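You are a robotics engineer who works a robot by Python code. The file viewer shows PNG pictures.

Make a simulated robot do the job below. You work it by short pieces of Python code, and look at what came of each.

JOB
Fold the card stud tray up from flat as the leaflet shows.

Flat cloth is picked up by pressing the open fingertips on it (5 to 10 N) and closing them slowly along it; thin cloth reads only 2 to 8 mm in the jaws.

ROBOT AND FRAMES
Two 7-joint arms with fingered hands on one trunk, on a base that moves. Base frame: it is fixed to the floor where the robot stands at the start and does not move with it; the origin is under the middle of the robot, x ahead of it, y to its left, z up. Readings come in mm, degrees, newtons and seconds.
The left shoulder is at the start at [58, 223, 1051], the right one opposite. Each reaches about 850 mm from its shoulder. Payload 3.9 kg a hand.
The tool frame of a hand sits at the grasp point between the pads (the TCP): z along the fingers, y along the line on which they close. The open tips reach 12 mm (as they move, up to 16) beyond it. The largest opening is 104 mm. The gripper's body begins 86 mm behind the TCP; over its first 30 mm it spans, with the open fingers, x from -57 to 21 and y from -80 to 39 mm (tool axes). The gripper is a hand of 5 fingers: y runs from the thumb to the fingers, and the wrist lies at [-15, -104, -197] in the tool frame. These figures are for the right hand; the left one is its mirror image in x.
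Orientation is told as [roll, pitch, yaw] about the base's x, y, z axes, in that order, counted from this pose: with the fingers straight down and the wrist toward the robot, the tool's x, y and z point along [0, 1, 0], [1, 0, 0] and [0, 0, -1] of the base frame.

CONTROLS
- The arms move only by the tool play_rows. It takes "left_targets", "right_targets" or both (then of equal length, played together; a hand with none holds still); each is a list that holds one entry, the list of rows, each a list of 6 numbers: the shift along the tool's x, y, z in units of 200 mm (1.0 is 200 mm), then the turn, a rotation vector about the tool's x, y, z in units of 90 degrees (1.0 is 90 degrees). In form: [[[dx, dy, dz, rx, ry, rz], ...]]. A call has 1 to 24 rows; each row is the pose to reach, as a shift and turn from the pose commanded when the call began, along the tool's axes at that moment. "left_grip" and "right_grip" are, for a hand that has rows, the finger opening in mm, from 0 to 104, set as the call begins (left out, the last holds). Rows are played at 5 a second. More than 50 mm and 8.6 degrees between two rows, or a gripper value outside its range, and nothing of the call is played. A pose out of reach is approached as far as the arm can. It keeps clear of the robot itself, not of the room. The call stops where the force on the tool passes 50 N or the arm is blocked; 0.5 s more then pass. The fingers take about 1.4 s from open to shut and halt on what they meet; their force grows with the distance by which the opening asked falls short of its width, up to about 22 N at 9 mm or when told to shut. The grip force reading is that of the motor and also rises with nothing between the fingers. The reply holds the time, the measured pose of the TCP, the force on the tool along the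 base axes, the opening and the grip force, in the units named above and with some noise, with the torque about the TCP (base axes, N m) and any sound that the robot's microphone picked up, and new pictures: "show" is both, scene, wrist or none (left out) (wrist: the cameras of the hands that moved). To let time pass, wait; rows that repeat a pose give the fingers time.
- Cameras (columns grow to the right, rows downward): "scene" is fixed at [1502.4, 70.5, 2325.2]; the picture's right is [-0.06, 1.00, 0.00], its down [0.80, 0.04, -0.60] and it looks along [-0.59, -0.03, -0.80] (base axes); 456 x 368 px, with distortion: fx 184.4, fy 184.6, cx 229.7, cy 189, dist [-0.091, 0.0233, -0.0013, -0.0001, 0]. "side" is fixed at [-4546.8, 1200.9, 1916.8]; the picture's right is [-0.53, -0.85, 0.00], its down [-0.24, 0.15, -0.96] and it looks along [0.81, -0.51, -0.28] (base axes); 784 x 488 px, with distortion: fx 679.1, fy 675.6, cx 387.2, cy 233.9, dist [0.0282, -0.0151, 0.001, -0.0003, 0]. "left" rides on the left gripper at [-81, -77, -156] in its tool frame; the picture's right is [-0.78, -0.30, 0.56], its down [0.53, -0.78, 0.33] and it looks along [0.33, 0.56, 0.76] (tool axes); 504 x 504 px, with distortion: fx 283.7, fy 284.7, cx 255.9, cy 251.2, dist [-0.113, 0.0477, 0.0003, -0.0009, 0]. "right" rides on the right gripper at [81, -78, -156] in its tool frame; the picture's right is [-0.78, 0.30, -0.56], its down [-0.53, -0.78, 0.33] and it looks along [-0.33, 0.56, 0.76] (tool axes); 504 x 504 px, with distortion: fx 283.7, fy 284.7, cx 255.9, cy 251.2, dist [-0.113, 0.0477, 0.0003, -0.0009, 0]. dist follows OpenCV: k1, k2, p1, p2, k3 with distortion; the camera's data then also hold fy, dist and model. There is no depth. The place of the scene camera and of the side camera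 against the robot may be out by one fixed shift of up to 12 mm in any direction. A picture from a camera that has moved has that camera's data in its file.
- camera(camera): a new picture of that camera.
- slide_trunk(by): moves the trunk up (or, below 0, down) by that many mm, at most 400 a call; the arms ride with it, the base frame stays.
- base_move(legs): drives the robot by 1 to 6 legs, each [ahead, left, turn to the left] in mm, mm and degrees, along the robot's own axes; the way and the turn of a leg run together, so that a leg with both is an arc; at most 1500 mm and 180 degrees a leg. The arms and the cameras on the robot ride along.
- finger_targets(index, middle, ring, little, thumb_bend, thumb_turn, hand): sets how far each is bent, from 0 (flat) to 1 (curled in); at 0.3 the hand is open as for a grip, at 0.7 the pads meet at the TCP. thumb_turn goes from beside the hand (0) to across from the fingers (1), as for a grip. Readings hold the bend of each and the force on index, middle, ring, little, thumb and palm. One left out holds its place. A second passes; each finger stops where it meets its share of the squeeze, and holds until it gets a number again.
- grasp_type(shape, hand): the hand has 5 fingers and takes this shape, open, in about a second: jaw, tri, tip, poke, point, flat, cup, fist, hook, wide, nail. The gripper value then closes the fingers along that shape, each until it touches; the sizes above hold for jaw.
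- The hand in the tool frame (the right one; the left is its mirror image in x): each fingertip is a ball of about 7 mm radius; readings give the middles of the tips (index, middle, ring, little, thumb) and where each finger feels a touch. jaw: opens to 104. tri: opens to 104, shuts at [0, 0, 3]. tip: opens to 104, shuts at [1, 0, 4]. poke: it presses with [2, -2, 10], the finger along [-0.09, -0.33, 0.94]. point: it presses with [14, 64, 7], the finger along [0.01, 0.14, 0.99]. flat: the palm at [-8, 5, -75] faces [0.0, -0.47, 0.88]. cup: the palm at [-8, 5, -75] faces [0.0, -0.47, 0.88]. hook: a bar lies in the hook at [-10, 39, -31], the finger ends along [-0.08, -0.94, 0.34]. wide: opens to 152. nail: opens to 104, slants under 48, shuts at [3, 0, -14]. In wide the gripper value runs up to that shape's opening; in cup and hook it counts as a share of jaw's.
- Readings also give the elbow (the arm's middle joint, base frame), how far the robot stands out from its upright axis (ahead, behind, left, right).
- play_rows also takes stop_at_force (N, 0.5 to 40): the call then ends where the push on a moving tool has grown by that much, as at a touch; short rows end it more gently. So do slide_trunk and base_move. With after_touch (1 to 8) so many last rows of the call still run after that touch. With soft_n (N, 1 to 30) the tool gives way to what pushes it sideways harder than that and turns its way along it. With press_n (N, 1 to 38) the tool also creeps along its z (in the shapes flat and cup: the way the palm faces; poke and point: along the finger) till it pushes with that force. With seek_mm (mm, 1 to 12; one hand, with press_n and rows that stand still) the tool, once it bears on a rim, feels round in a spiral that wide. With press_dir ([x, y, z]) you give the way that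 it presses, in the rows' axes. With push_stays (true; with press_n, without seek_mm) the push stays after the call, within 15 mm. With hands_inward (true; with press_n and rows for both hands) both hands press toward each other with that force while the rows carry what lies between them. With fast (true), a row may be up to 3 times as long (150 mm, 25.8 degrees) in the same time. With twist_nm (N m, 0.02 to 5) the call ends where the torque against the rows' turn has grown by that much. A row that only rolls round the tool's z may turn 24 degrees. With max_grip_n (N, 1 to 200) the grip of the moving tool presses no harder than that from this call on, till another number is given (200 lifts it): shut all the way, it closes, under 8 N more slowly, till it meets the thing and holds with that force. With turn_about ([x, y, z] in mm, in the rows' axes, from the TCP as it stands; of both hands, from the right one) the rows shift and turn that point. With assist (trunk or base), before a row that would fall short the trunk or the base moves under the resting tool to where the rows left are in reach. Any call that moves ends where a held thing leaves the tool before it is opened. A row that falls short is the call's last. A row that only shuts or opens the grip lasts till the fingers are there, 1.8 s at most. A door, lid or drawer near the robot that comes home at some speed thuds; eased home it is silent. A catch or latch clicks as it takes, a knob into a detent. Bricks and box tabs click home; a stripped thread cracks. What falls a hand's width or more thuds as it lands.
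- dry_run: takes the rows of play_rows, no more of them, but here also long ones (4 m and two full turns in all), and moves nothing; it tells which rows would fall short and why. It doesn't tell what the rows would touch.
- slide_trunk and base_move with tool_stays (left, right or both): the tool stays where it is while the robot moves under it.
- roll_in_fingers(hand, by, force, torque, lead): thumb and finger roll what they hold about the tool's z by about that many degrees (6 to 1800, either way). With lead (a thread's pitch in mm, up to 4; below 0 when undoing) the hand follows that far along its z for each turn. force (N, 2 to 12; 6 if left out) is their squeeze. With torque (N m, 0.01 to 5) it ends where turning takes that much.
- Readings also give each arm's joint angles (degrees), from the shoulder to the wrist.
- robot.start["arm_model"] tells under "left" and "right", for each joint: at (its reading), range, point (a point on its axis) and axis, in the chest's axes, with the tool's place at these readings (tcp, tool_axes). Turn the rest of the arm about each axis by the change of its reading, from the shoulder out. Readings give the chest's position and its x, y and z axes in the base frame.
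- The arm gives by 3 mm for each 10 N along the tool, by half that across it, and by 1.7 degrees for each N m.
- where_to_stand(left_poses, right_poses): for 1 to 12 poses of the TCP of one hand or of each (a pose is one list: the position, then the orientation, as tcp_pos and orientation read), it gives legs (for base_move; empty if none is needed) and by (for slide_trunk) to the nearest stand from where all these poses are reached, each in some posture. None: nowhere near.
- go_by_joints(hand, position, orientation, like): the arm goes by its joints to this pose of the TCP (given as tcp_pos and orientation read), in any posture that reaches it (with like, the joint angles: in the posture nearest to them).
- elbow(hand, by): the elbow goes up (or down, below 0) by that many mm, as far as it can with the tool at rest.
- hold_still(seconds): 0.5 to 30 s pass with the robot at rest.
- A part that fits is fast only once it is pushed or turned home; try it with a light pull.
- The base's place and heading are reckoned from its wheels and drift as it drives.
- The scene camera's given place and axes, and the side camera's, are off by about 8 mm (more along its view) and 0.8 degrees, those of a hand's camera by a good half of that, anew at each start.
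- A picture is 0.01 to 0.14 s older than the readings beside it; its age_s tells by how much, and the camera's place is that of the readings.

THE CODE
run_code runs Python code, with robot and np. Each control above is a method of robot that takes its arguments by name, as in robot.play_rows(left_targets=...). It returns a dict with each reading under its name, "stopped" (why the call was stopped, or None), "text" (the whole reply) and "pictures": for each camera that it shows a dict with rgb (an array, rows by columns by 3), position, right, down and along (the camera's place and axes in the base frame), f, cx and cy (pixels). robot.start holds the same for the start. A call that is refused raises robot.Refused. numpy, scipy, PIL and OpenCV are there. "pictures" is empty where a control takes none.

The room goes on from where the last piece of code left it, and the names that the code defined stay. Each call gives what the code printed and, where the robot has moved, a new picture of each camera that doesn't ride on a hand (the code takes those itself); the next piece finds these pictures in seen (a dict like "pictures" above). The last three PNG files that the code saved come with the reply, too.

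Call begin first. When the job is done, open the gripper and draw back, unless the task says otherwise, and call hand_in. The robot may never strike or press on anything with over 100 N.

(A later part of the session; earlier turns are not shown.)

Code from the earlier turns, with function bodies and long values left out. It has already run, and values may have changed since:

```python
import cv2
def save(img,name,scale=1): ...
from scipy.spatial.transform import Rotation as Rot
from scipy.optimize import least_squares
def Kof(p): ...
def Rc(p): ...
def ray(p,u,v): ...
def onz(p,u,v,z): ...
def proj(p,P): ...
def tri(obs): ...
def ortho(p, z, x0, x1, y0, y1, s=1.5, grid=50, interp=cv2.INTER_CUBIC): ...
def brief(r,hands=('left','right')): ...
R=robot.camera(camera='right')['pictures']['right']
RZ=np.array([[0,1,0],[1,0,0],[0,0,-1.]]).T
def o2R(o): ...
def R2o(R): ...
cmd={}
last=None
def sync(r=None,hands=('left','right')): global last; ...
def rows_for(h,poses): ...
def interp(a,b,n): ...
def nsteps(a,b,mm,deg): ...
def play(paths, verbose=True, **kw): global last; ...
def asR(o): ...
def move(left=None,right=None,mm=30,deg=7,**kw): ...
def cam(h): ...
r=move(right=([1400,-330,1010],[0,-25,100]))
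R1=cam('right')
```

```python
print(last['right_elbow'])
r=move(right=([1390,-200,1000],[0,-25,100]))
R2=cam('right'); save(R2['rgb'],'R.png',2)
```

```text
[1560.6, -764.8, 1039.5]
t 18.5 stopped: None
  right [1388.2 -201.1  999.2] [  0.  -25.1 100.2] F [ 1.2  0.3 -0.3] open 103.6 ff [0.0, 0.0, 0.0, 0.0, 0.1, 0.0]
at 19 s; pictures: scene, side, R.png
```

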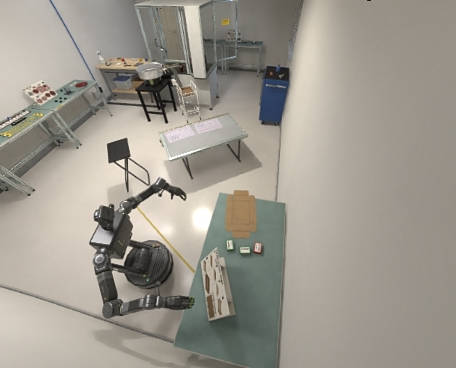

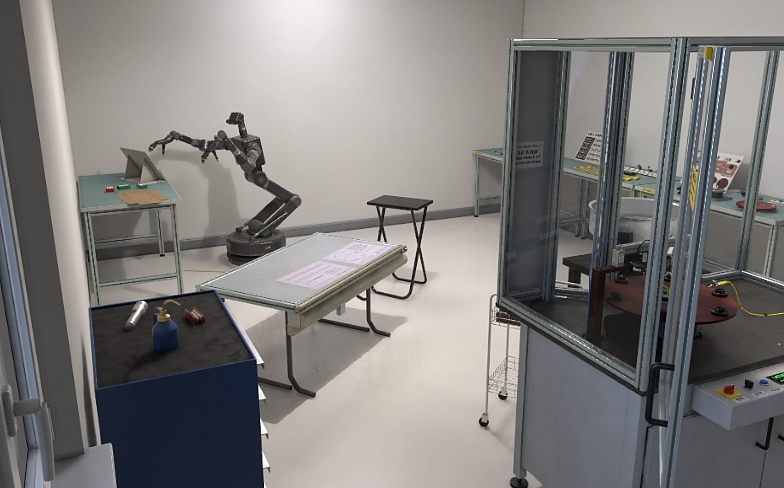

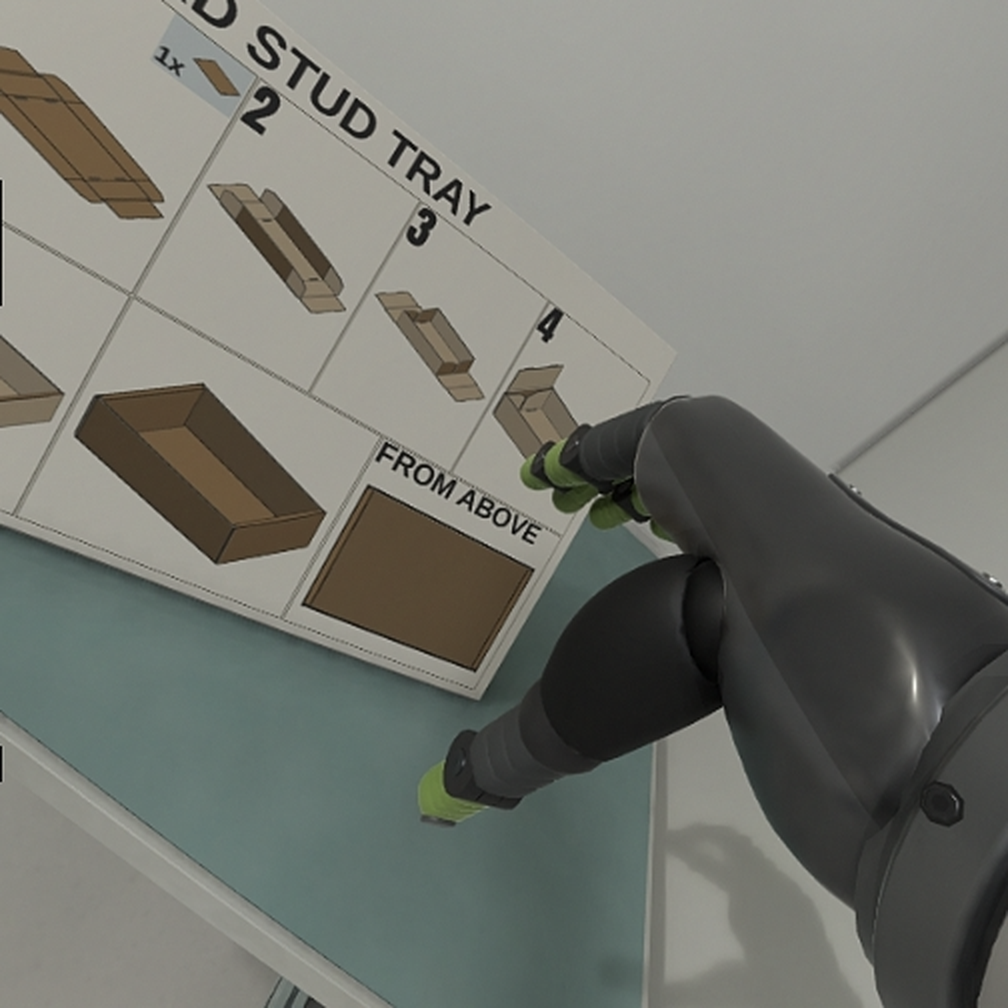

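```python
A=tri([(R1,247/2,273/2),(R2,133/2,295/2)]); B=tri([(R1,492/2,595/2),(R2,480/2,700/2)]); C=tri([(R1,643/2,322/2),(R2,677/2,352/2)]); D=tri([(R1,335/2,120/2),(R2,257/2,77/2)])
print(A,B,C,D)
def planeview(p,O,ex,ey,w,h,s):
    U,V=np.meshgrid(np.arange(0,w,1/s),np.arange(0,h,1/s))
    P=O+U.reshape(-1,1)*ex+V.reshape(-1,1)*ey
    uv=proj(p,P).astype(np.float32)
    return cv2.remap(p['rgb'],uv[:,0].reshape(U.shape),uv[:,1].reshape(U.shape),cv2.INTER_CUBIC)
ey=B[0]-C[0]; ey/=np.linalg.norm(ey); ex=C[0]-D[0]; ex-=ey*(ex@ey); ex/=np.linalg.norm(ex)
O=C[0]-ex*440-ey*10
save(planeview(R2,O,ex,ey,450,320,3.2),'a.png')
save(planeview(R1,O,ex,ey,450,320,3.2),'b.png')
r=move(right=([1190,-380,1040],[0,0,92]))
```

```text
(array([1159.3,  -72.2,  912.4]), [1.2, 1.2]) (array([1488.7,  -45.9,  799.3]), [0.8, 0.8]) (array([1428.2,   63.5, 1066.6]), [1.9, 1.9]) (array([1134.3,   -6.2, 1030.6]), [2.1, 2.1])
t 21.8 stopped: None
  right [1191.6 -380.2 1043. ] [-0.2 -0.1 91.8] F [0.3 1.1 0.5] open 103.6 ff [0.1, 0.1, 0.0, 0.0, 0.0, 0.1]
at 22 s; pictures: scene, side, a.png, b.png
```

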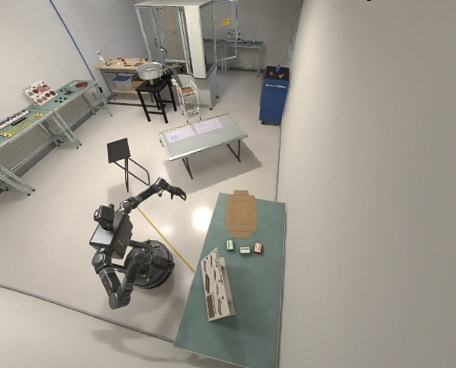

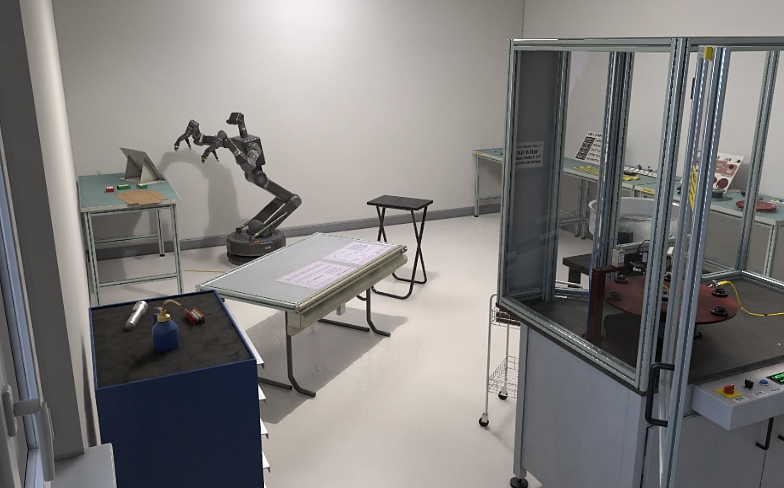

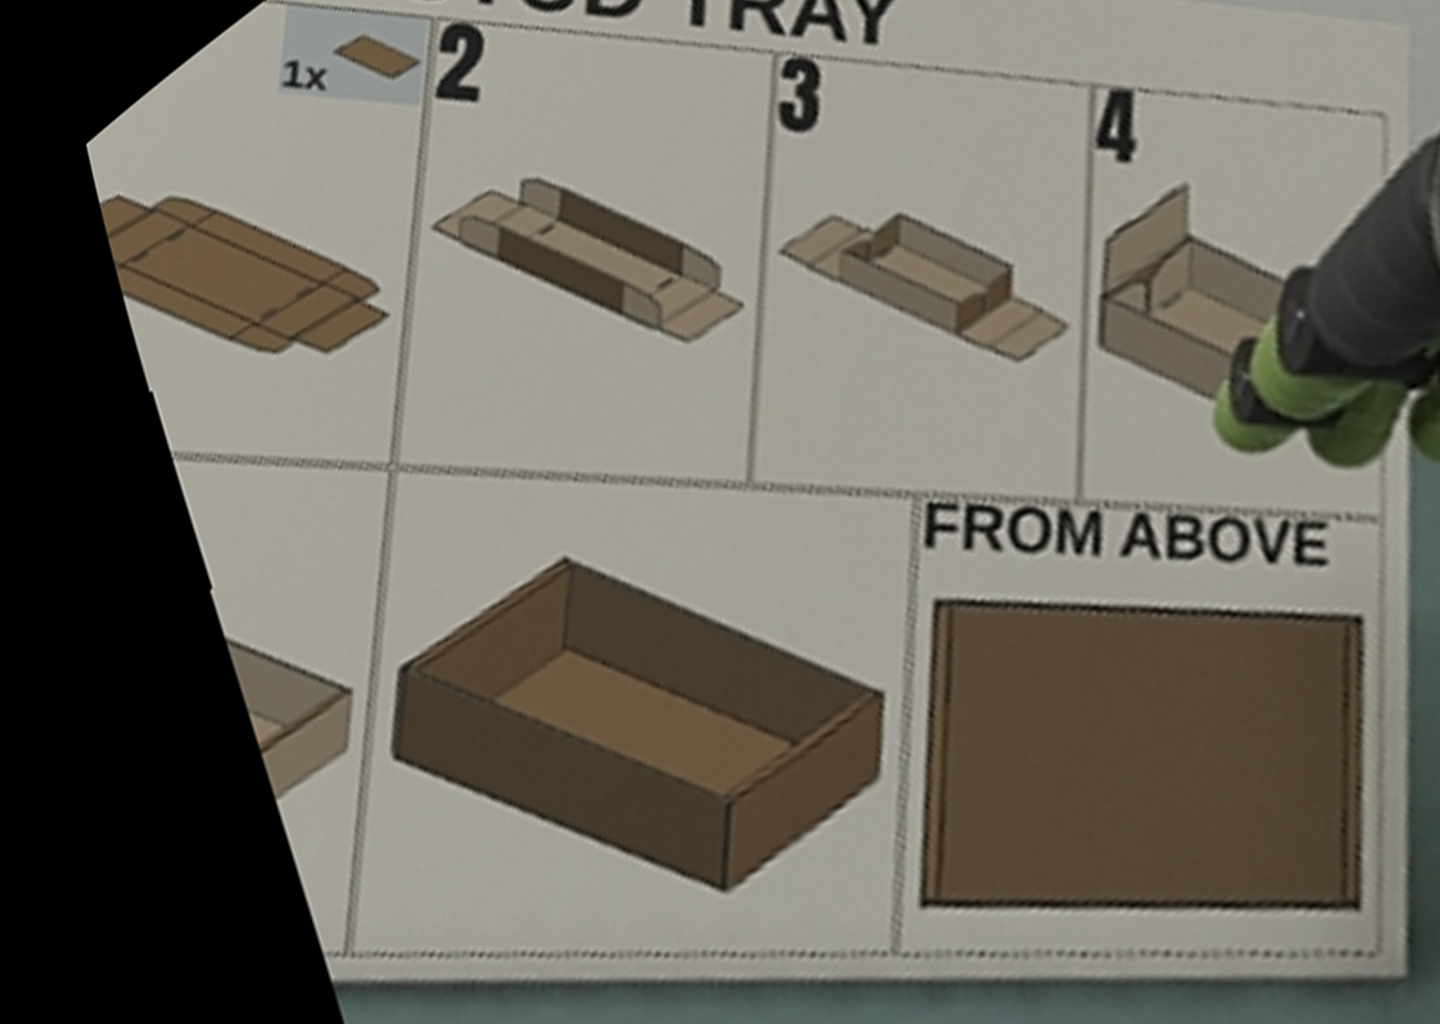

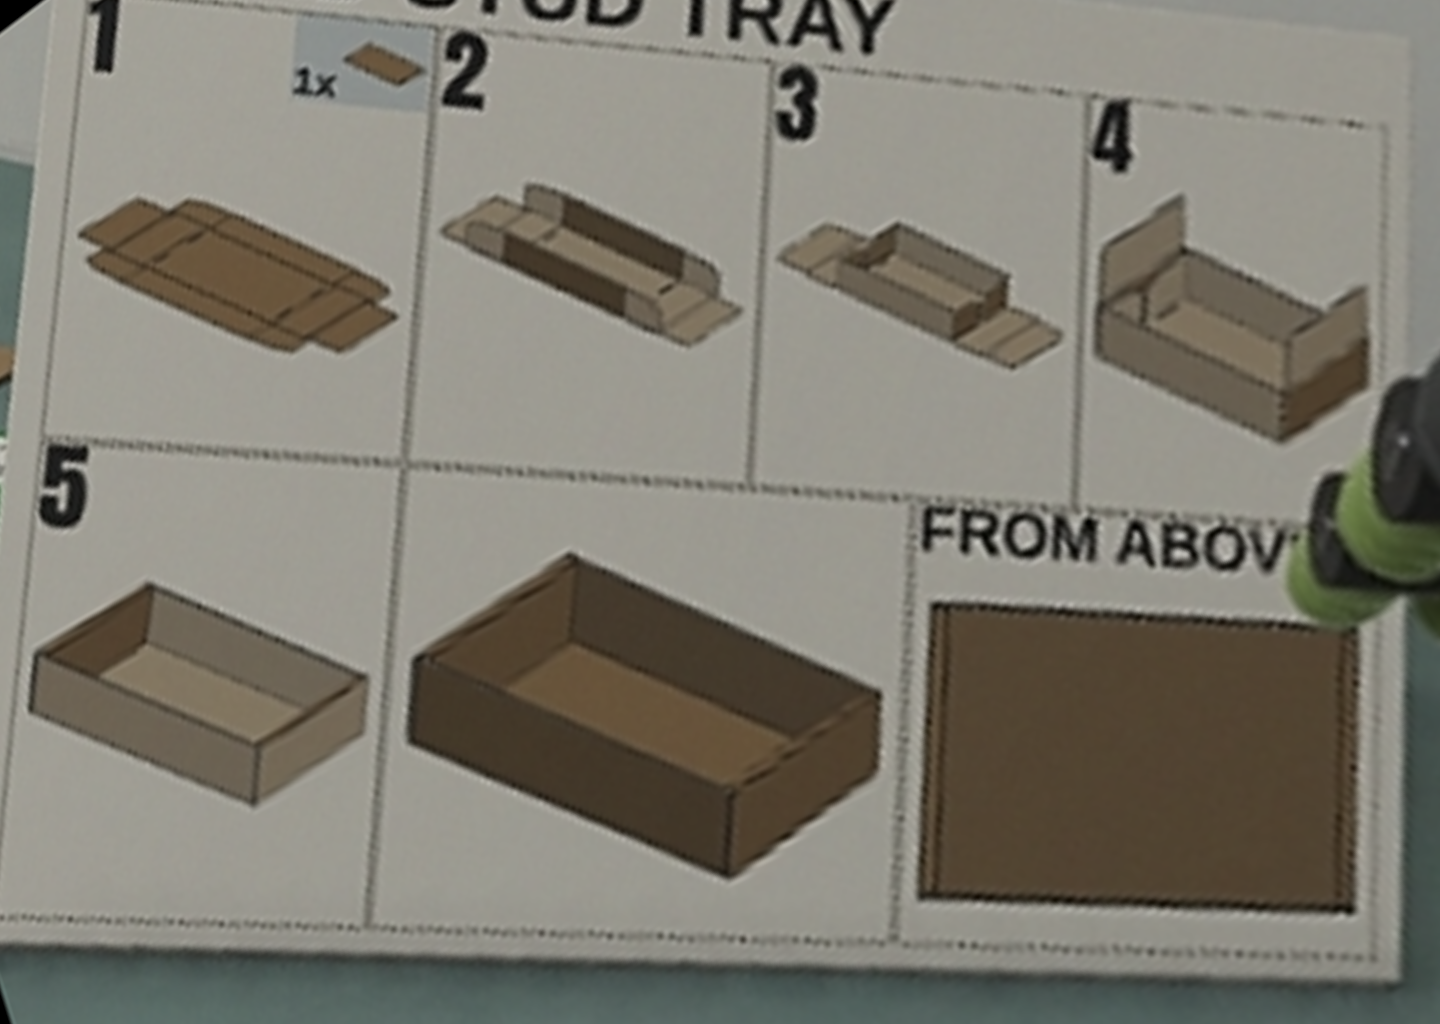

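```python
r=robot.slide_trunk(by=100); brief(r)
r=robot.base_move(legs=[[0,400,0],[250,0,0]]); brief(r); print(r['robot x, y, heading'], r['chest position'], r['stands out'])
sync()
L1=cam('left');R1=cam('right')
save(np.hstack([L1['rgb'],R1['rgb']]),'a.png',1.6)
save(np.hstack([ortho(L1,803,250,1050,-250,450,1.1),ortho(R1,803,250,1050,-250,450,1.1)]),'b.png')
```

```text
t 23.6 stopped: None
  left [ 638.6 -452.4 1114.6] [-0.1  0.5 92.7] F [-0.3  0.1 -0.5] open 103.9 ff [0.1, 0.0, 0.0, 0.1, 0.1, 0.1]
  right [1191.3 -379.9 1140.1] [ 0.2  0.3 91.9] F [ 0.9  0.5 -0.2] open 103.6 ff [0.1, 0.1, 0.0, 0.1, 0.1, 0.0]
t 28.6 stopped: None
  left [ 213.4 -219.2 1116.1] [-0.2  0.3 93.1] F [-0.7 -0.2 -0.2] open 103.9 ff [0.0, 0.0, 0.0, 0.0, 0.0, 0.1]
  right [ 766.3 -146.  1141. ] [ 0.1  0.3 92.3] F [ 0.8 -0.9 -0.3] open 103.6 ff [0.1, 0.0, 0.0, 0.1, 0.0, 0.0]
[598.5, -671.9, 93.3] [600.4, -687.9, 1156.7] [595.0, 382.0, 568.0, 512.0]
at 29 s; pictures: scene, side, a.png, b.png
```

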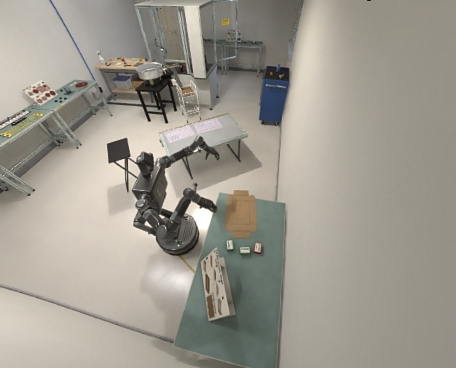

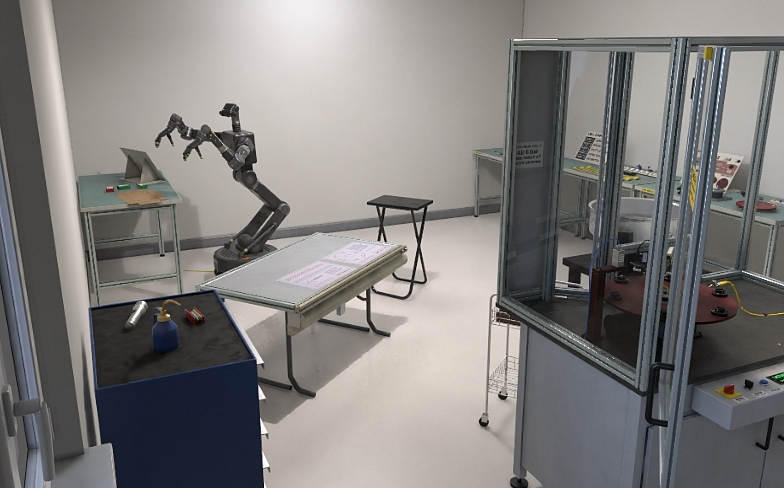

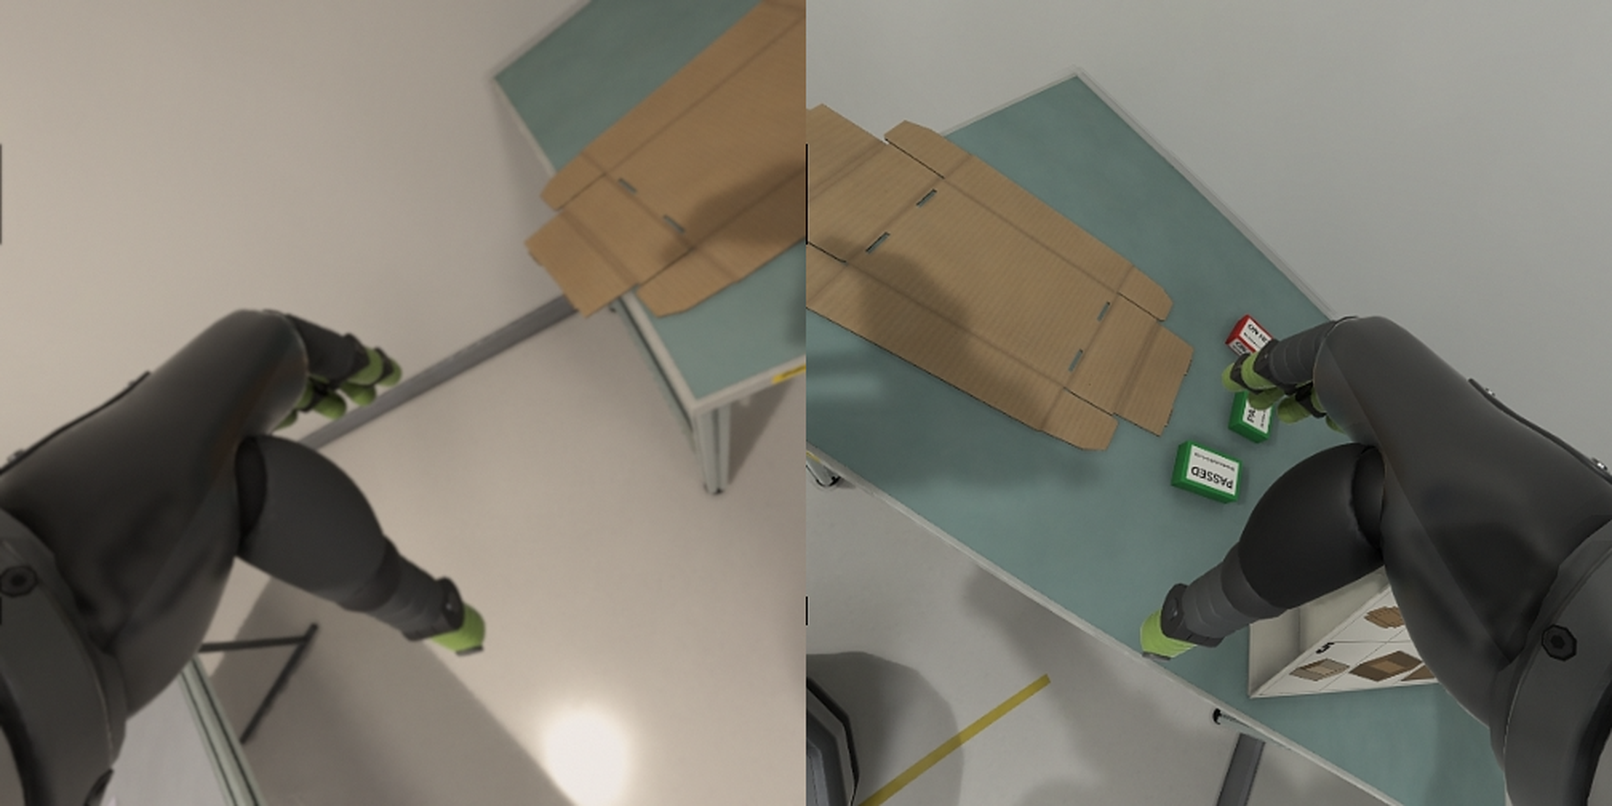

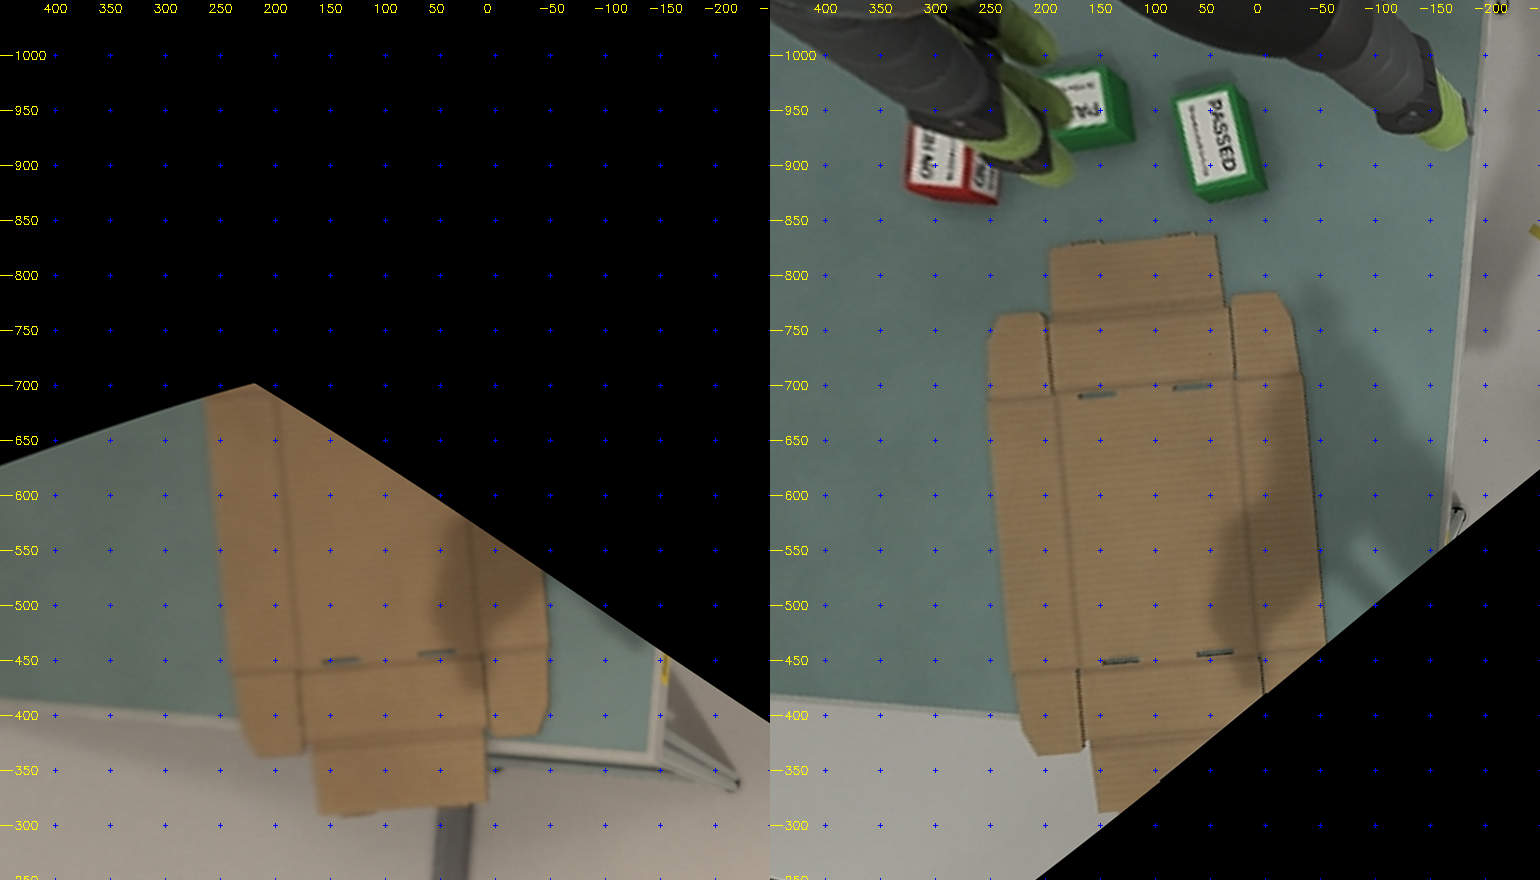

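```python
r=robot.base_move(legs=[[160,-35,1.7]]); print(r['stopped'],r['robot x, y, heading'], r['chest position'], r['stands out'])
sync()
views=[]
def snap(h):
    p=cam(h); r=robot.hold_still(seconds=0.5)
    p['hand']=h; p['tcp']=np.array(r[h+'_tcp_pos']); p['R']=o2R(r[h+'_orientation']); p['tips']=np.array(r[h+'_fingertips'])
    return p
for lp,rp in [(([380,-40,1050],[0,0,95]),([780,-20,1050],[0,0,95])),
              (([420,60,960],[0,0,75]),([740,60,960],[0,0,115])),
              (([380,120,950],[0,0,45]),([760,140,950],[0,0,145]))]:
    move(left=lp,right=rp); robot.hold_still(seconds=0.5)
    views+= [snap('left'),snap('right')]
    print(last['left_joint angles'],last['right_joint angles'],last['left_elbow'],last['right_elbow'])
save(np.vstack([np.hstack([v['rgb'] for v in views[0::2]]),np.hstack([v['rgb'] for v in views[1::2]])]),'a.png')
```

```text
None [625.8, -516.2, 94.5] [624.9, -529.3, 1157.9] [595.0, 382.0, 568.0, 512.0]
t 34.2 stopped: None
  left [ 380.3  -43.8 1051.5] [-0.1 -0.1 95.1] F [0.  0.5 0.2] open 103.9 ff [0.1, 0.1, 0.1, 0.0, 0.0, 0.0]
  right [ 781.6  -19.4 1049.3] [ 0.1  0.1 94.8] F [ 0.4 -0.1  0. ] open 103.6 ff [0.0, 0.0, 0.0, 0.0, 0.0, 0.1]
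[71.2, 42.9, -43.0, 115.5, 53.3, -104.7, 50.7] [89.7, 51.2, -67.6, 117.3, -116.0, 91.5, -119.3] [169.0, -290.8, 1075.5] [1069.7, -233.0, 1152.6]
t 37.3 stopped: None
  left [419.6  59.  962.5] [ 0.3  0.1 74.8] F [-0.3  0.5 -0.7] open 103.9 ff [0.1, 0.0, 0.0, 0.1, 0.1, 0.0]
  right [739.6  58.5 960.9] [ -0.1   0.1 114.7] F [ 0.   0.2 -0.4] open 103.6 ff [0.0, 0.0, 0.0, 0.0, 0.0, 0.0]
[66.9, 33.1, -49.1, 91.2, 51.3, -80.5, 23.0] [80.7, 43.4, -72.2, 98.0, -118.1, 69.1, -145.7] [213.3, -261.5, 1042.3] [1034.0, -211.1, 1103.5]
t 40.1 stopped: None
  left [395.4  95.3 954.3] [ 0.1  0.1 57. ] F [-0.3 -0.3 -0.5] open 103.9 ff [0.0, 0.0, 0.1, 0.0, 0.0, 0.0]
  right [751.1  98.  956.9] [  0.2  -0.1 129.2] F [-1.3  0.3  0.6] open 103.6 ff [0.0, 0.0, 0.1, 0.0, 0.0, 0.0]
   >> right hand out of reach, approached as far as the arm can: row 3 (row 3: joint 7 at its end (1 is at the shoulder); short by 10.0 mm and 4.0 degrees)
[69.4, 31.3, -47.3, 74.2, 65.5, -74.2, -7.7] [88.0, 42.4, -82.7, 83.6, -98.8, 56.6, -172.3] [219.1, -250.8, 1051.8] [1032.0, -202.2, 1137.9]
at 42 s; pictures: scene, side, a.png
```

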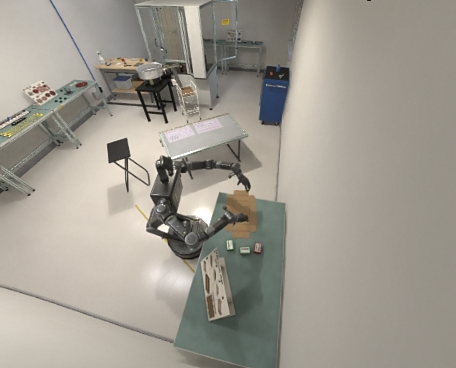

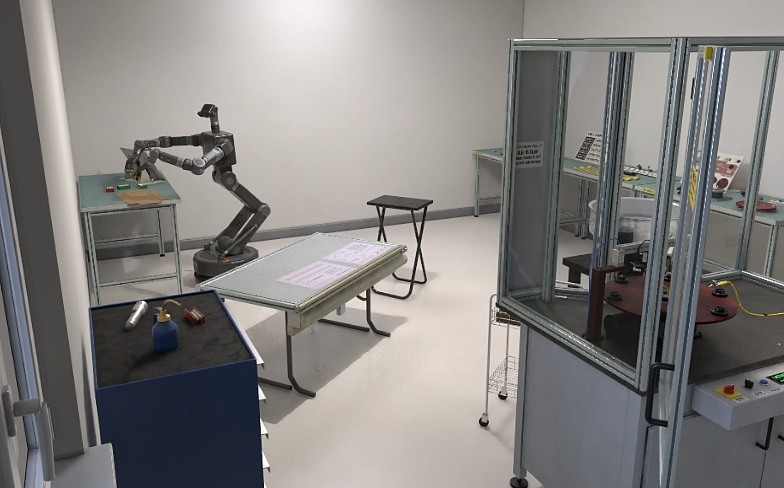

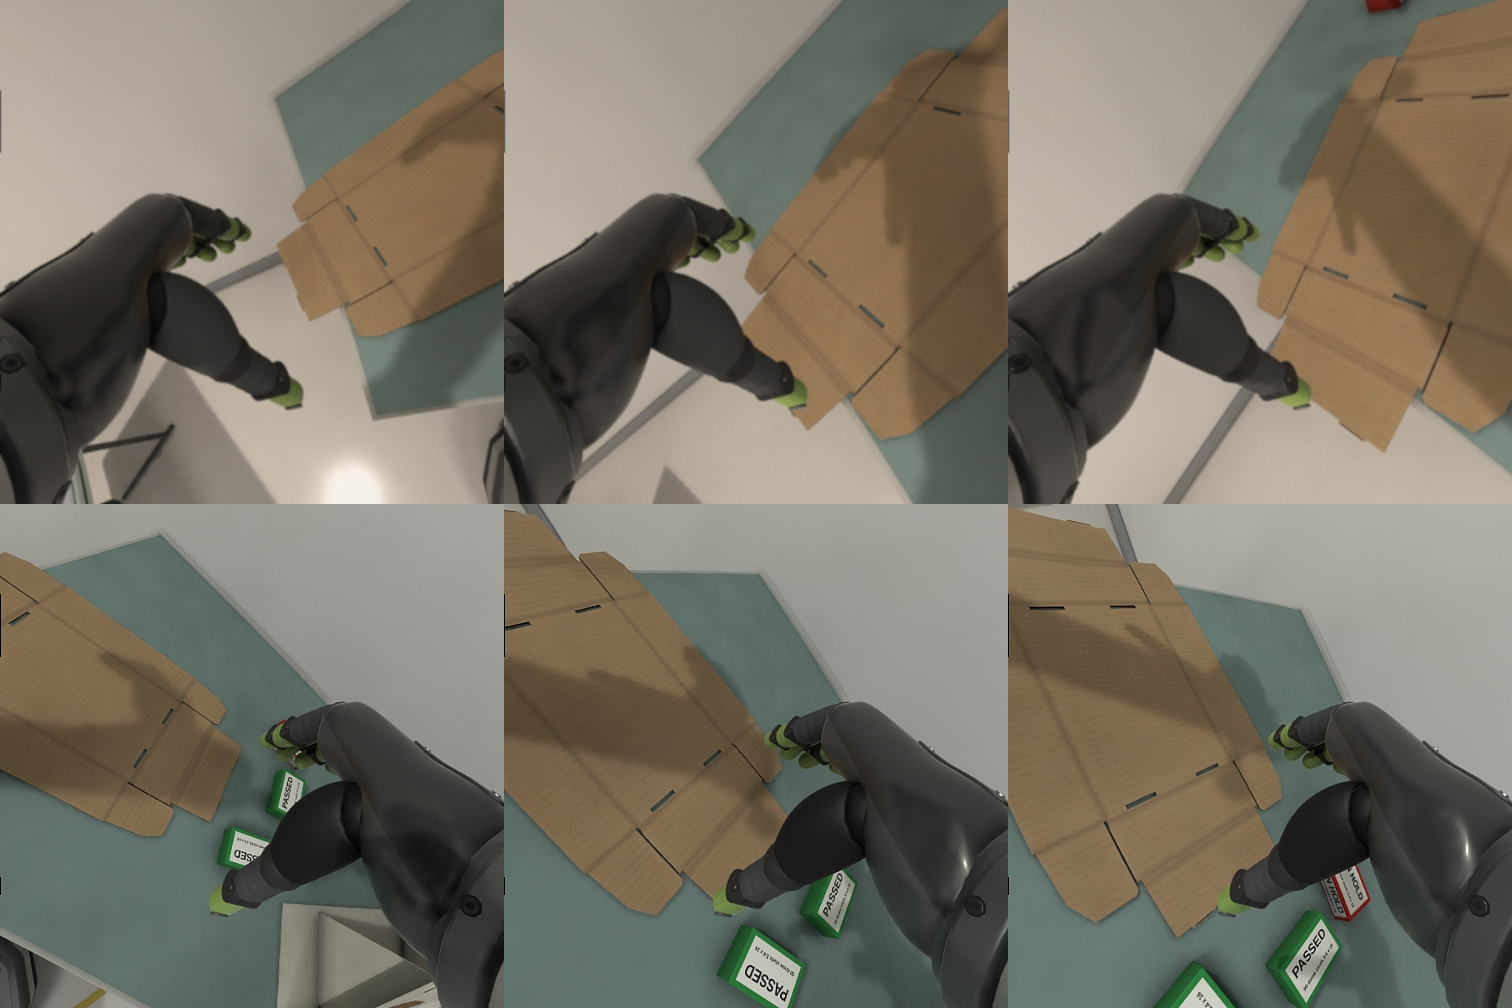

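```python
sync()
AM=robot.start['arm_model']
def fk(h,q,st=None):
    st=st or last
    m=AM[h]; R=np.eye(3); t=np.zeros(3); pts=[]
    for i in range(7):
        a=np.array(m['axis'][i]); a=a/np.linalg.norm(a); p=np.array(m['point'][i])
        pts.append(R@p+t)
        Ri=Rot.from_rotvec(a*np.radians(q[i]-m['at'][i])).as_matrix()
        t=R@(p-Ri@p)+t; R=R@Ri
    C=np.array(st['chest axes']).T; c=np.array(st['chest position'])
    Rt=C@R@np.array(m['tool_axes']).T
    u,_,vt=np.linalg.svd(Rt)
    return C@(R@np.array(m['tcp'])+t)+c, u@vt, np.array([C@p+c for p in pts])
for h in ('left','right'):
    p,R,pts=fk(h,last[h+'_joint angles']); print(p,R2o(R),last[h+'_tcp_pos'],last[h+'_orientation']); print(pts)
def ik(h,p,R,q0,w=0.02):
    rg=np.array(AM[h]['range']); q0=np.clip(np.array(q0,float),rg[:,0]+3.1,rg[:,1]-3.1)
    def f(q):
        pp,RR,_=fk(h,q); return np.r_[pp-p,Rot.from_matrix(RR@R.T).as_rotvec(degrees=True)*3,w*(q-q0)]
    s=least_squares(f,q0,bounds=(rg[:,0]+3,rg[:,1]-3)); return s.x,np.linalg.norm(s.fun[:6])
slots0={'a':(457,45),'b':(449,132),'c':(698,67),'d':(691,153)}
def slotpx(v,P):
    uv=proj(v,P)[0]
    if not(14<uv[0]<490 and 14<uv[1]<490): return None
    im=v['rgb'].astype(float); w=24
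    x0,y0=int(max(0,uv[0]-w)),int(max(0,uv[1]-w)); c=im[y0:int(uv[1]+w),x0:int(uv[0]+w)]
    d=cv2.GaussianBlur(c[...,0]-c[...,2],(0,0),0.6); bg=np.median(d); m=np.clip((bg*0.7-d)/(bg*0.4),0,1)
    n,lab,stt,cen=cv2.connectedComponentsWithStats((m>0.2).astype(np.uint8))
    if n<2: return None
    k=1+np.argmin([np.hypot(cen[i][0]+x0-uv[0],cen[i][1]+y0-uv[1])+(100 if stt[i,4]<12 else 0) for i in range(1,n)])
    mm=m*(lab==k); Y,X=np.mgrid[:m.shape[0],:m.shape[1]]
    return (mm*X).sum()/mm.sum()+x0,(mm*Y).sum()/mm.sum()+y0
obs=[]
for i,v in enumerate(views):
    for k,xy in slots0.items():
        s=slotpx(v,[*xy,803])
        if s: obs.append((i,k,*s)); print(i,v['hand'],k,np.round(s,1),onz(v,*s,803))
```

```text
[397.6  93.  956.1] [ 0.1 -0.  57.1] [395.6, 95.2, 954.5] [0.0, 0.0, 57.1]
[[ 471.4 -503.  1157.1]
 [ 402.1 -508.7 1157.1]
 [ 345.  -436.1 1123.5]
 [ 223.2 -253.3 1054.5]
 [ 247.2 -161.  1080. ]
 [ 328.6   13.  1153.4]
 [ 346.5   40.9 1109.5]]
[751.9  95.7 957.6] [  0.   -0.3 129.1] [751.0, 97.9, 957.0] [0.1, -0.1, 129.2]
[[ 777.4 -478.2 1156.7]
 [ 846.7 -472.6 1156.7]
 [ 907.  -395.2 1150.3]
 [1031.7 -202.2 1136.7]
 [ 976.6 -120.2 1141.5]
 [ 830.1   23.4 1154.4]
 [ 809.1   49.2 1110.6]]
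0 left a [379.9 256.3] [454.4  48.9 803. ]
0 left b [351.3 213.4] [446.8 135.1 803. ]
1 right b [ 18.7 114.3] [450.1 130.2 803. ]
1 right c [139.8 254. ] [698.6  66.5 803. ]
1 right d [167.2 212.3] [691.3 151.9 803. ]
2 left a [367.3 315.9] [456.  48. 803.]
2 left b [313.8 268.8] [448.6 133.6 803. ]
2 left d [442.6 110.8] [692.5 156.1 803. ]
3 right b [ 83.3 104.8] [451.  129.9 803. ]
3 right c [158.  296.7] [698.8  65.5 803. ]
3 right d [207.6 253.7] [691.5 150.9 803. ]
4 left a [402.8 301.4] [455.5  45.8 803. ]
4 left b [327.8 272.8] [447.8 132.1 803. ]
4 left c [483.2  96.1] [697.9  66.8 803. ]
4 left d [400.6  99.9] [689.9 154.7 803. ]
5 right a [ 37.3 104. ] [457.8  44.9 803. ]
5 right b [113.8 102.5] [450.  131.1 803. ]
5 right c [132.5 296.2] [698.5  67.6 803. ]
5 right d [198.4 265.5] [690.9 153.3 803. ]
at 42 s; pictures: scene, side
```

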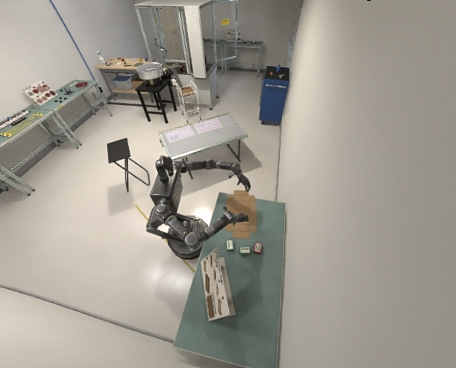

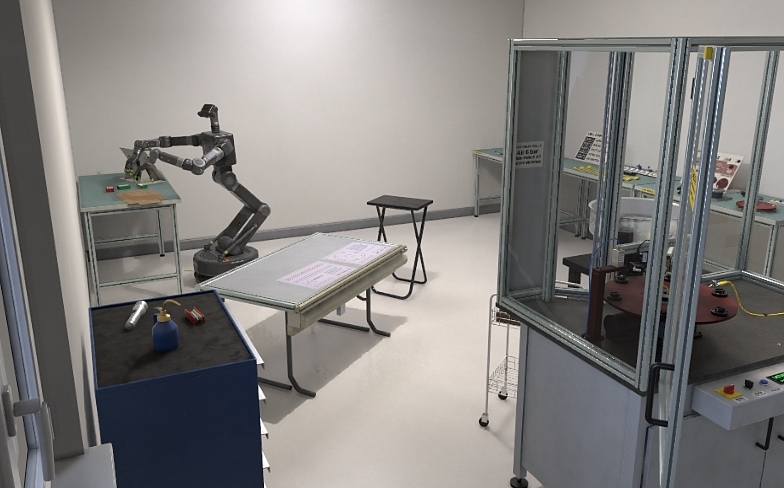

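```python
def play(paths,verbose=True,**kw):
    global last
    n=len(next(iter(paths.values())))
    for i in range(0,n,24):
        a={h+'_targets':[rows_for(h,P[i:i+24])] for h,P in paths.items()}
        r=robot.play_rows(**a,**kw); last=r
        if r['stopped'] or 'out of reach' in r['text']:
            sync(r,tuple(paths)); r['bad']=True; break
        for h,P in paths.items(): cmd[h]=(np.array(P[i:i+24][-1][0],float),P[i:i+24][-1][1])
    if verbose or r.get('bad'): brief(r,tuple(paths))
    return r
move(left=([330,-50,1050],[0,0,95]),right=([740,-60,1080],[0,0,95]))
q,e=ik('right',np.array([740,-60,1080.]),o2R([0,0,95]),[75,45,-45,115,55,-105,55]); print(q,e)
try:
    r=robot.go_by_joints(hand='right',position=[740,-60,1060],orientation=[0,0,95],like=[float(x) for x in q]); brief(r); print(r['right_joint angles'],r['right_elbow'])
except robot.Refused as e: print(e)
sync()
```

```text
t 44.7 stopped: None
  left [ 331.9  -50.7 1050.5] [ 0.1  0.2 95. ] F [ 0.6 -0.6  0.7] open 103.9 ff [0.0, 0.0, 0.0, 0.1, 0.0, 0.0]
  right [ 738.1  -61.4 1078.2] [ 0.1 -0.1 94.9] F [1.  0.2 1. ] open 103.6 ff [0.0, 0.1, 0.1, 0.1, 0.0, 0.0]
[  79.    37.8  -48.3  121.7   58.4 -112.    62.6] 0.003192527624156353
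t 50.7 stopped: None
  left [ 330.7  -51.5 1049.5] [ 0.   0.2 95. ] F [-0.5 -0.5 -0.7] open 103.9 ff [0.0, 0.1, 0.0, 0.0, 0.0, 0.0]
  right [ 739.6  -61.  1060. ] [ 0.1  0.  95.2] F [ 0.  -0.4 -0.6] open 103.7 ff [0.0, 0.1, 0.0, 0.0, 0.1, 0.0]
[81.9, 42.0, -55.5, 123.4, 60.2, -105.7, 65.9] [1030.6, -204.2, 1117.3]
at 51 s; pictures: scene, side
```

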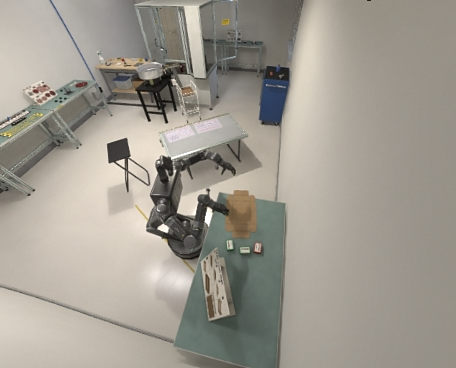

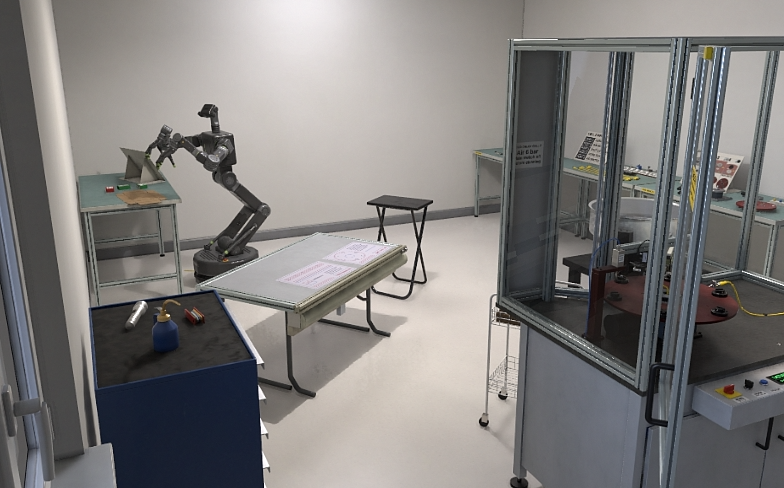

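```python
move(left=([420,40,930],[0,0,95]),right=([660,110,930],[0,-35,175]))
print(last['right_joint angles'],last['right_elbow'])
ims=[];shapes={}
for s in ['jaw','nail','poke','point','flat','hook']:
    r=robot.grasp_type(shape=s,hand='left'); r=robot.hold_still(seconds=0.5)
    print(s,r['left_bend'],r['left_fingertips'],r['left_opening']); p=cam('right'); shapes[s]=(p,r); ims.append(p['rgb'])
save(np.vstack([np.hstack(ims[:3]),np.hstack(ims[3:])]),'a.png')
```

```text
t 55.1 stopped: None
  left [420.1  39.8 929. ] [ 0.1 -0.3 94.9] F [ 0.4  0.5 -0.2] open 103.9 ff [0.0, 0.1, 0.0, 0.0, 0.0, 0.1]
  right [660.9 110.3 929.5] [  0.2 -35.1 174.8] F [-0.4 -0.7 -0.4] open 103.7 ff [0.0, 0.1, 0.1, 0.0, 0.0, 0.0]
[63.7, 21.7, -40.8, 47.5, 114.4, -71.7, -77.8] [931.7, -188.4, 1019.1]
jaw [0.3, 0.3, 0.3, 0.3, 0.3, 0.97] [[-6.2, 57.6, 3.3], [10.3, 59.8, 4.6], [28.7, 59.9, 0.1], [42.4, 56.8, -19.2], [0.4, -59.1, 2.3]] 103.9
nail [0.3, 0.93, 0.95, 0.96, 0.3, 0.97] [[0.2, 58.0, 1.7], [8.4, -4.2, -47.0], [25.5, -7.5, -55.0], [36.8, -8.1, -62.5], [-0.3, -59.4, 1.9]] 103.9
poke [0.71, 0.93, 0.95, 0.96, 1.0, 0.99] [[-2.6, -0.6, 3.1], [9.4, -3.4, -45.9], [25.1, -6.3, -55.3], [37.0, -9.2, -60.9], [-7.2, -4.2, -39.5]] 0.0
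point [0.29, 1.0, 1.0, 0.99, 0.99, 0.86] [[-13.5, 58.6, 3.1], [10.0, -7.9, -57.4], [25.1, -9.8, -62.7], [36.9, -8.9, -66.4], [-17.7, 30.9, -26.8]] 0.0
flat [0.02, 0.0, 0.01, 0.01, 0.7, 0.01] [[-11.0, 92.9, -19.9], [11.0, 106.3, -19.4], [33.1, 97.6, -24.4], [54.7, 75.9, -36.2], [-41.8, 56.3, -47.1]] 0.0
hook [0.6, 0.53, 0.58, 0.67, 0.76, 0.13] [[-8.1, 33.1, -16.0], [9.7, 36.8, -10.3], [27.2, 31.1, -15.1], [46.6, 22.9, -30.0], [-49.3, 47.9, -41.4]] 39.7
at 65 s; pictures: scene, side, a.png
```

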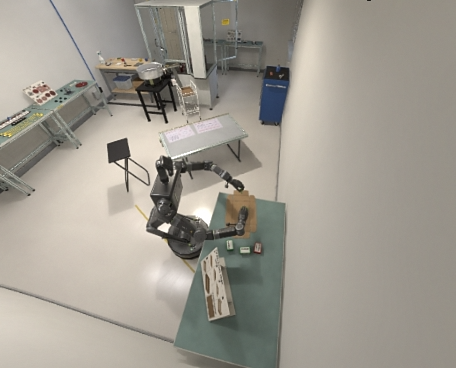

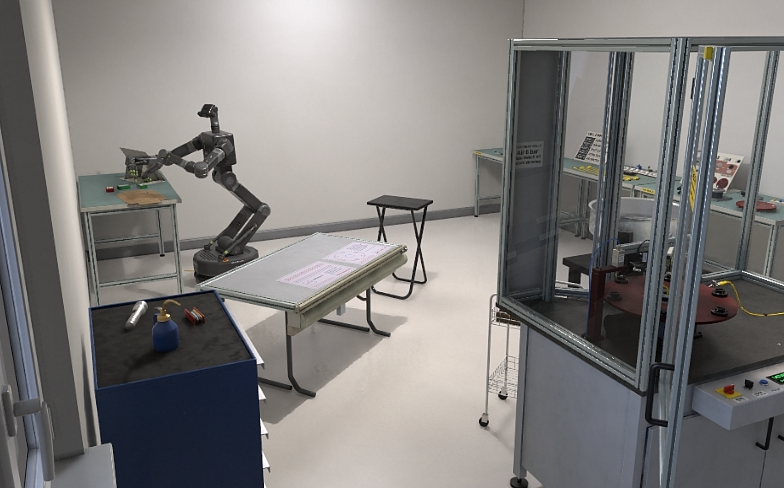

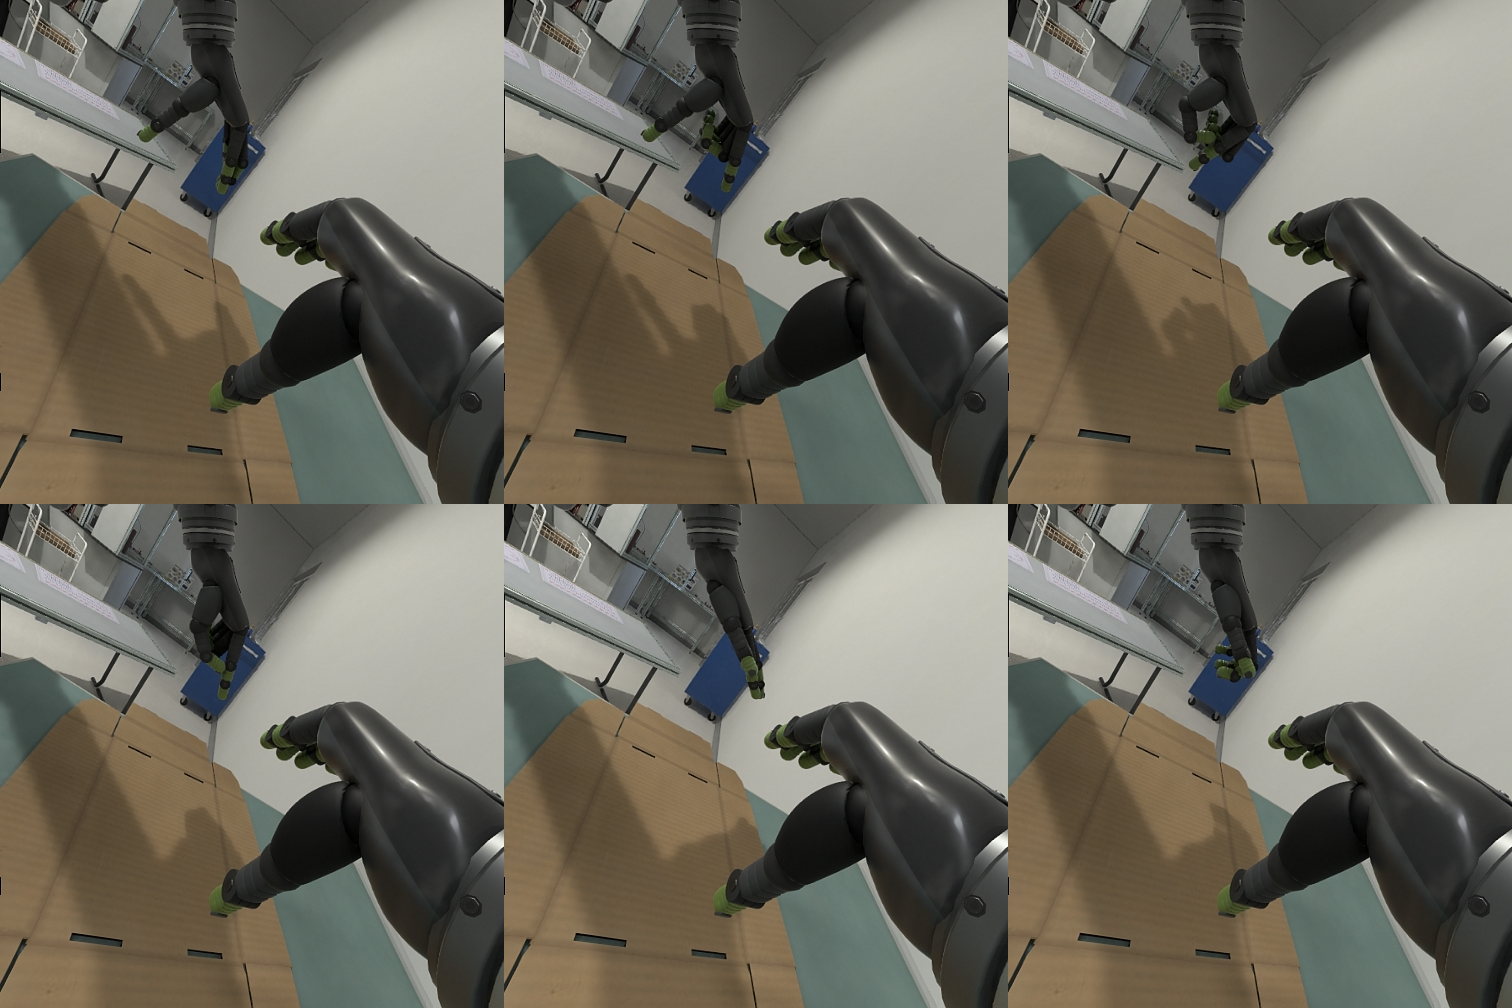

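```python
def hold(h,n=2,**kw): return play({h:[cmd[h]]*n},verbose=False,**kw)
robot.grasp_type(shape='nail',hand='left')
for g in (47,20):
    r=hold('left',4,left_grip=g); r=robot.hold_still(seconds=0.5); print(g,r['left_bend'],r['left_fingertips'],r['left_opening']); shapes['nail%d'%g]=(cam('right'),r)
r=robot.grasp_type(shape='wide',hand='left'); r=robot.hold_still(seconds=0.5); print(r['left_bend'],r['left_fingertips'],r['left_opening']); shapes['wide']=(cam('right'),r)
robot.grasp_type(shape='jaw',hand='left')
r=hold('left',4,left_grip=20); r=robot.hold_still(seconds=0.5); print(r['left_bend'],r['left_fingertips'],r['left_opening']); shapes['jaw20']=(cam('right'),r)
ims=[]
for s,(p,r) in shapes.items():
    R=o2R(r['left_orientation']); t=np.array(r['left_tcp_pos'])
    im=planeview(p,t+R@np.array([0,-100,-170]),R[:,1],R[:,2],220,200,1.8)
    im=(255*(im/255.)**0.6).astype(np.uint8)
    for y in range(-100,120,20):
        for z in range(-160,30,20): cv2.drawMarker(im,(int((y+100)*1.8),int((z+170)*1.8)),(255,0,0) if (y==0 or z==0) else (255,255,0),cv2.MARKER_CROSS,3,1)
    for tp in r['left_fingertips']:
        cv2.circle(im,(int((tp[1]+100)*1.8),int((tp[2]+170)*1.8)),12,(255,0,255),1)
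    cv2.putText(im,s,(5,20),0,0.6,(255,255,255),2); ims.append(im)
ims+= [ims[0]*0]*(12-len(ims))
save(np.vstack([np.hstack(ims[i:i+4]) for i in (0,4,8)]),'a.png')
```

```text
47 [0.6, 0.93, 0.95, 0.96, 0.39, 1.0] [[-1.3, 31.1, -14.2], [8.8, -4.1, -47.2], [25.2, -7.2, -55.3], [36.0, -8.0, -62.1], [-0.5, -31.3, -13.4]] 45.0
20 [0.72, 0.93, 0.95, 0.96, 0.5, 1.0] [[-2.4, 17.3, -12.5], [8.8, -4.1, -47.2], [25.2, -7.2, -55.3], [35.7, -8.6, -60.9], [-1.9, -18.5, -15.2]] 19.7
[0.14, 0.16, 0.13, 0.02, 0.0, 1.0] [[-5.5, 83.1, -14.5], [11.5, 82.5, -14.3], [27.2, 82.8, -16.8], [46.2, 75.7, -36.8], [0.3, -84.7, -16.8]] 151.9
[0.62, 0.63, 0.62, 0.62, 0.62, 1.0] [[-6.4, 17.0, 4.5], [11.3, 17.1, 3.9], [26.9, 17.4, -0.4], [41.2, 19.5, -12.2], [-0.1, -17.8, 2.6]] 20.5
at 77 s; pictures: scene, side, a.png
```

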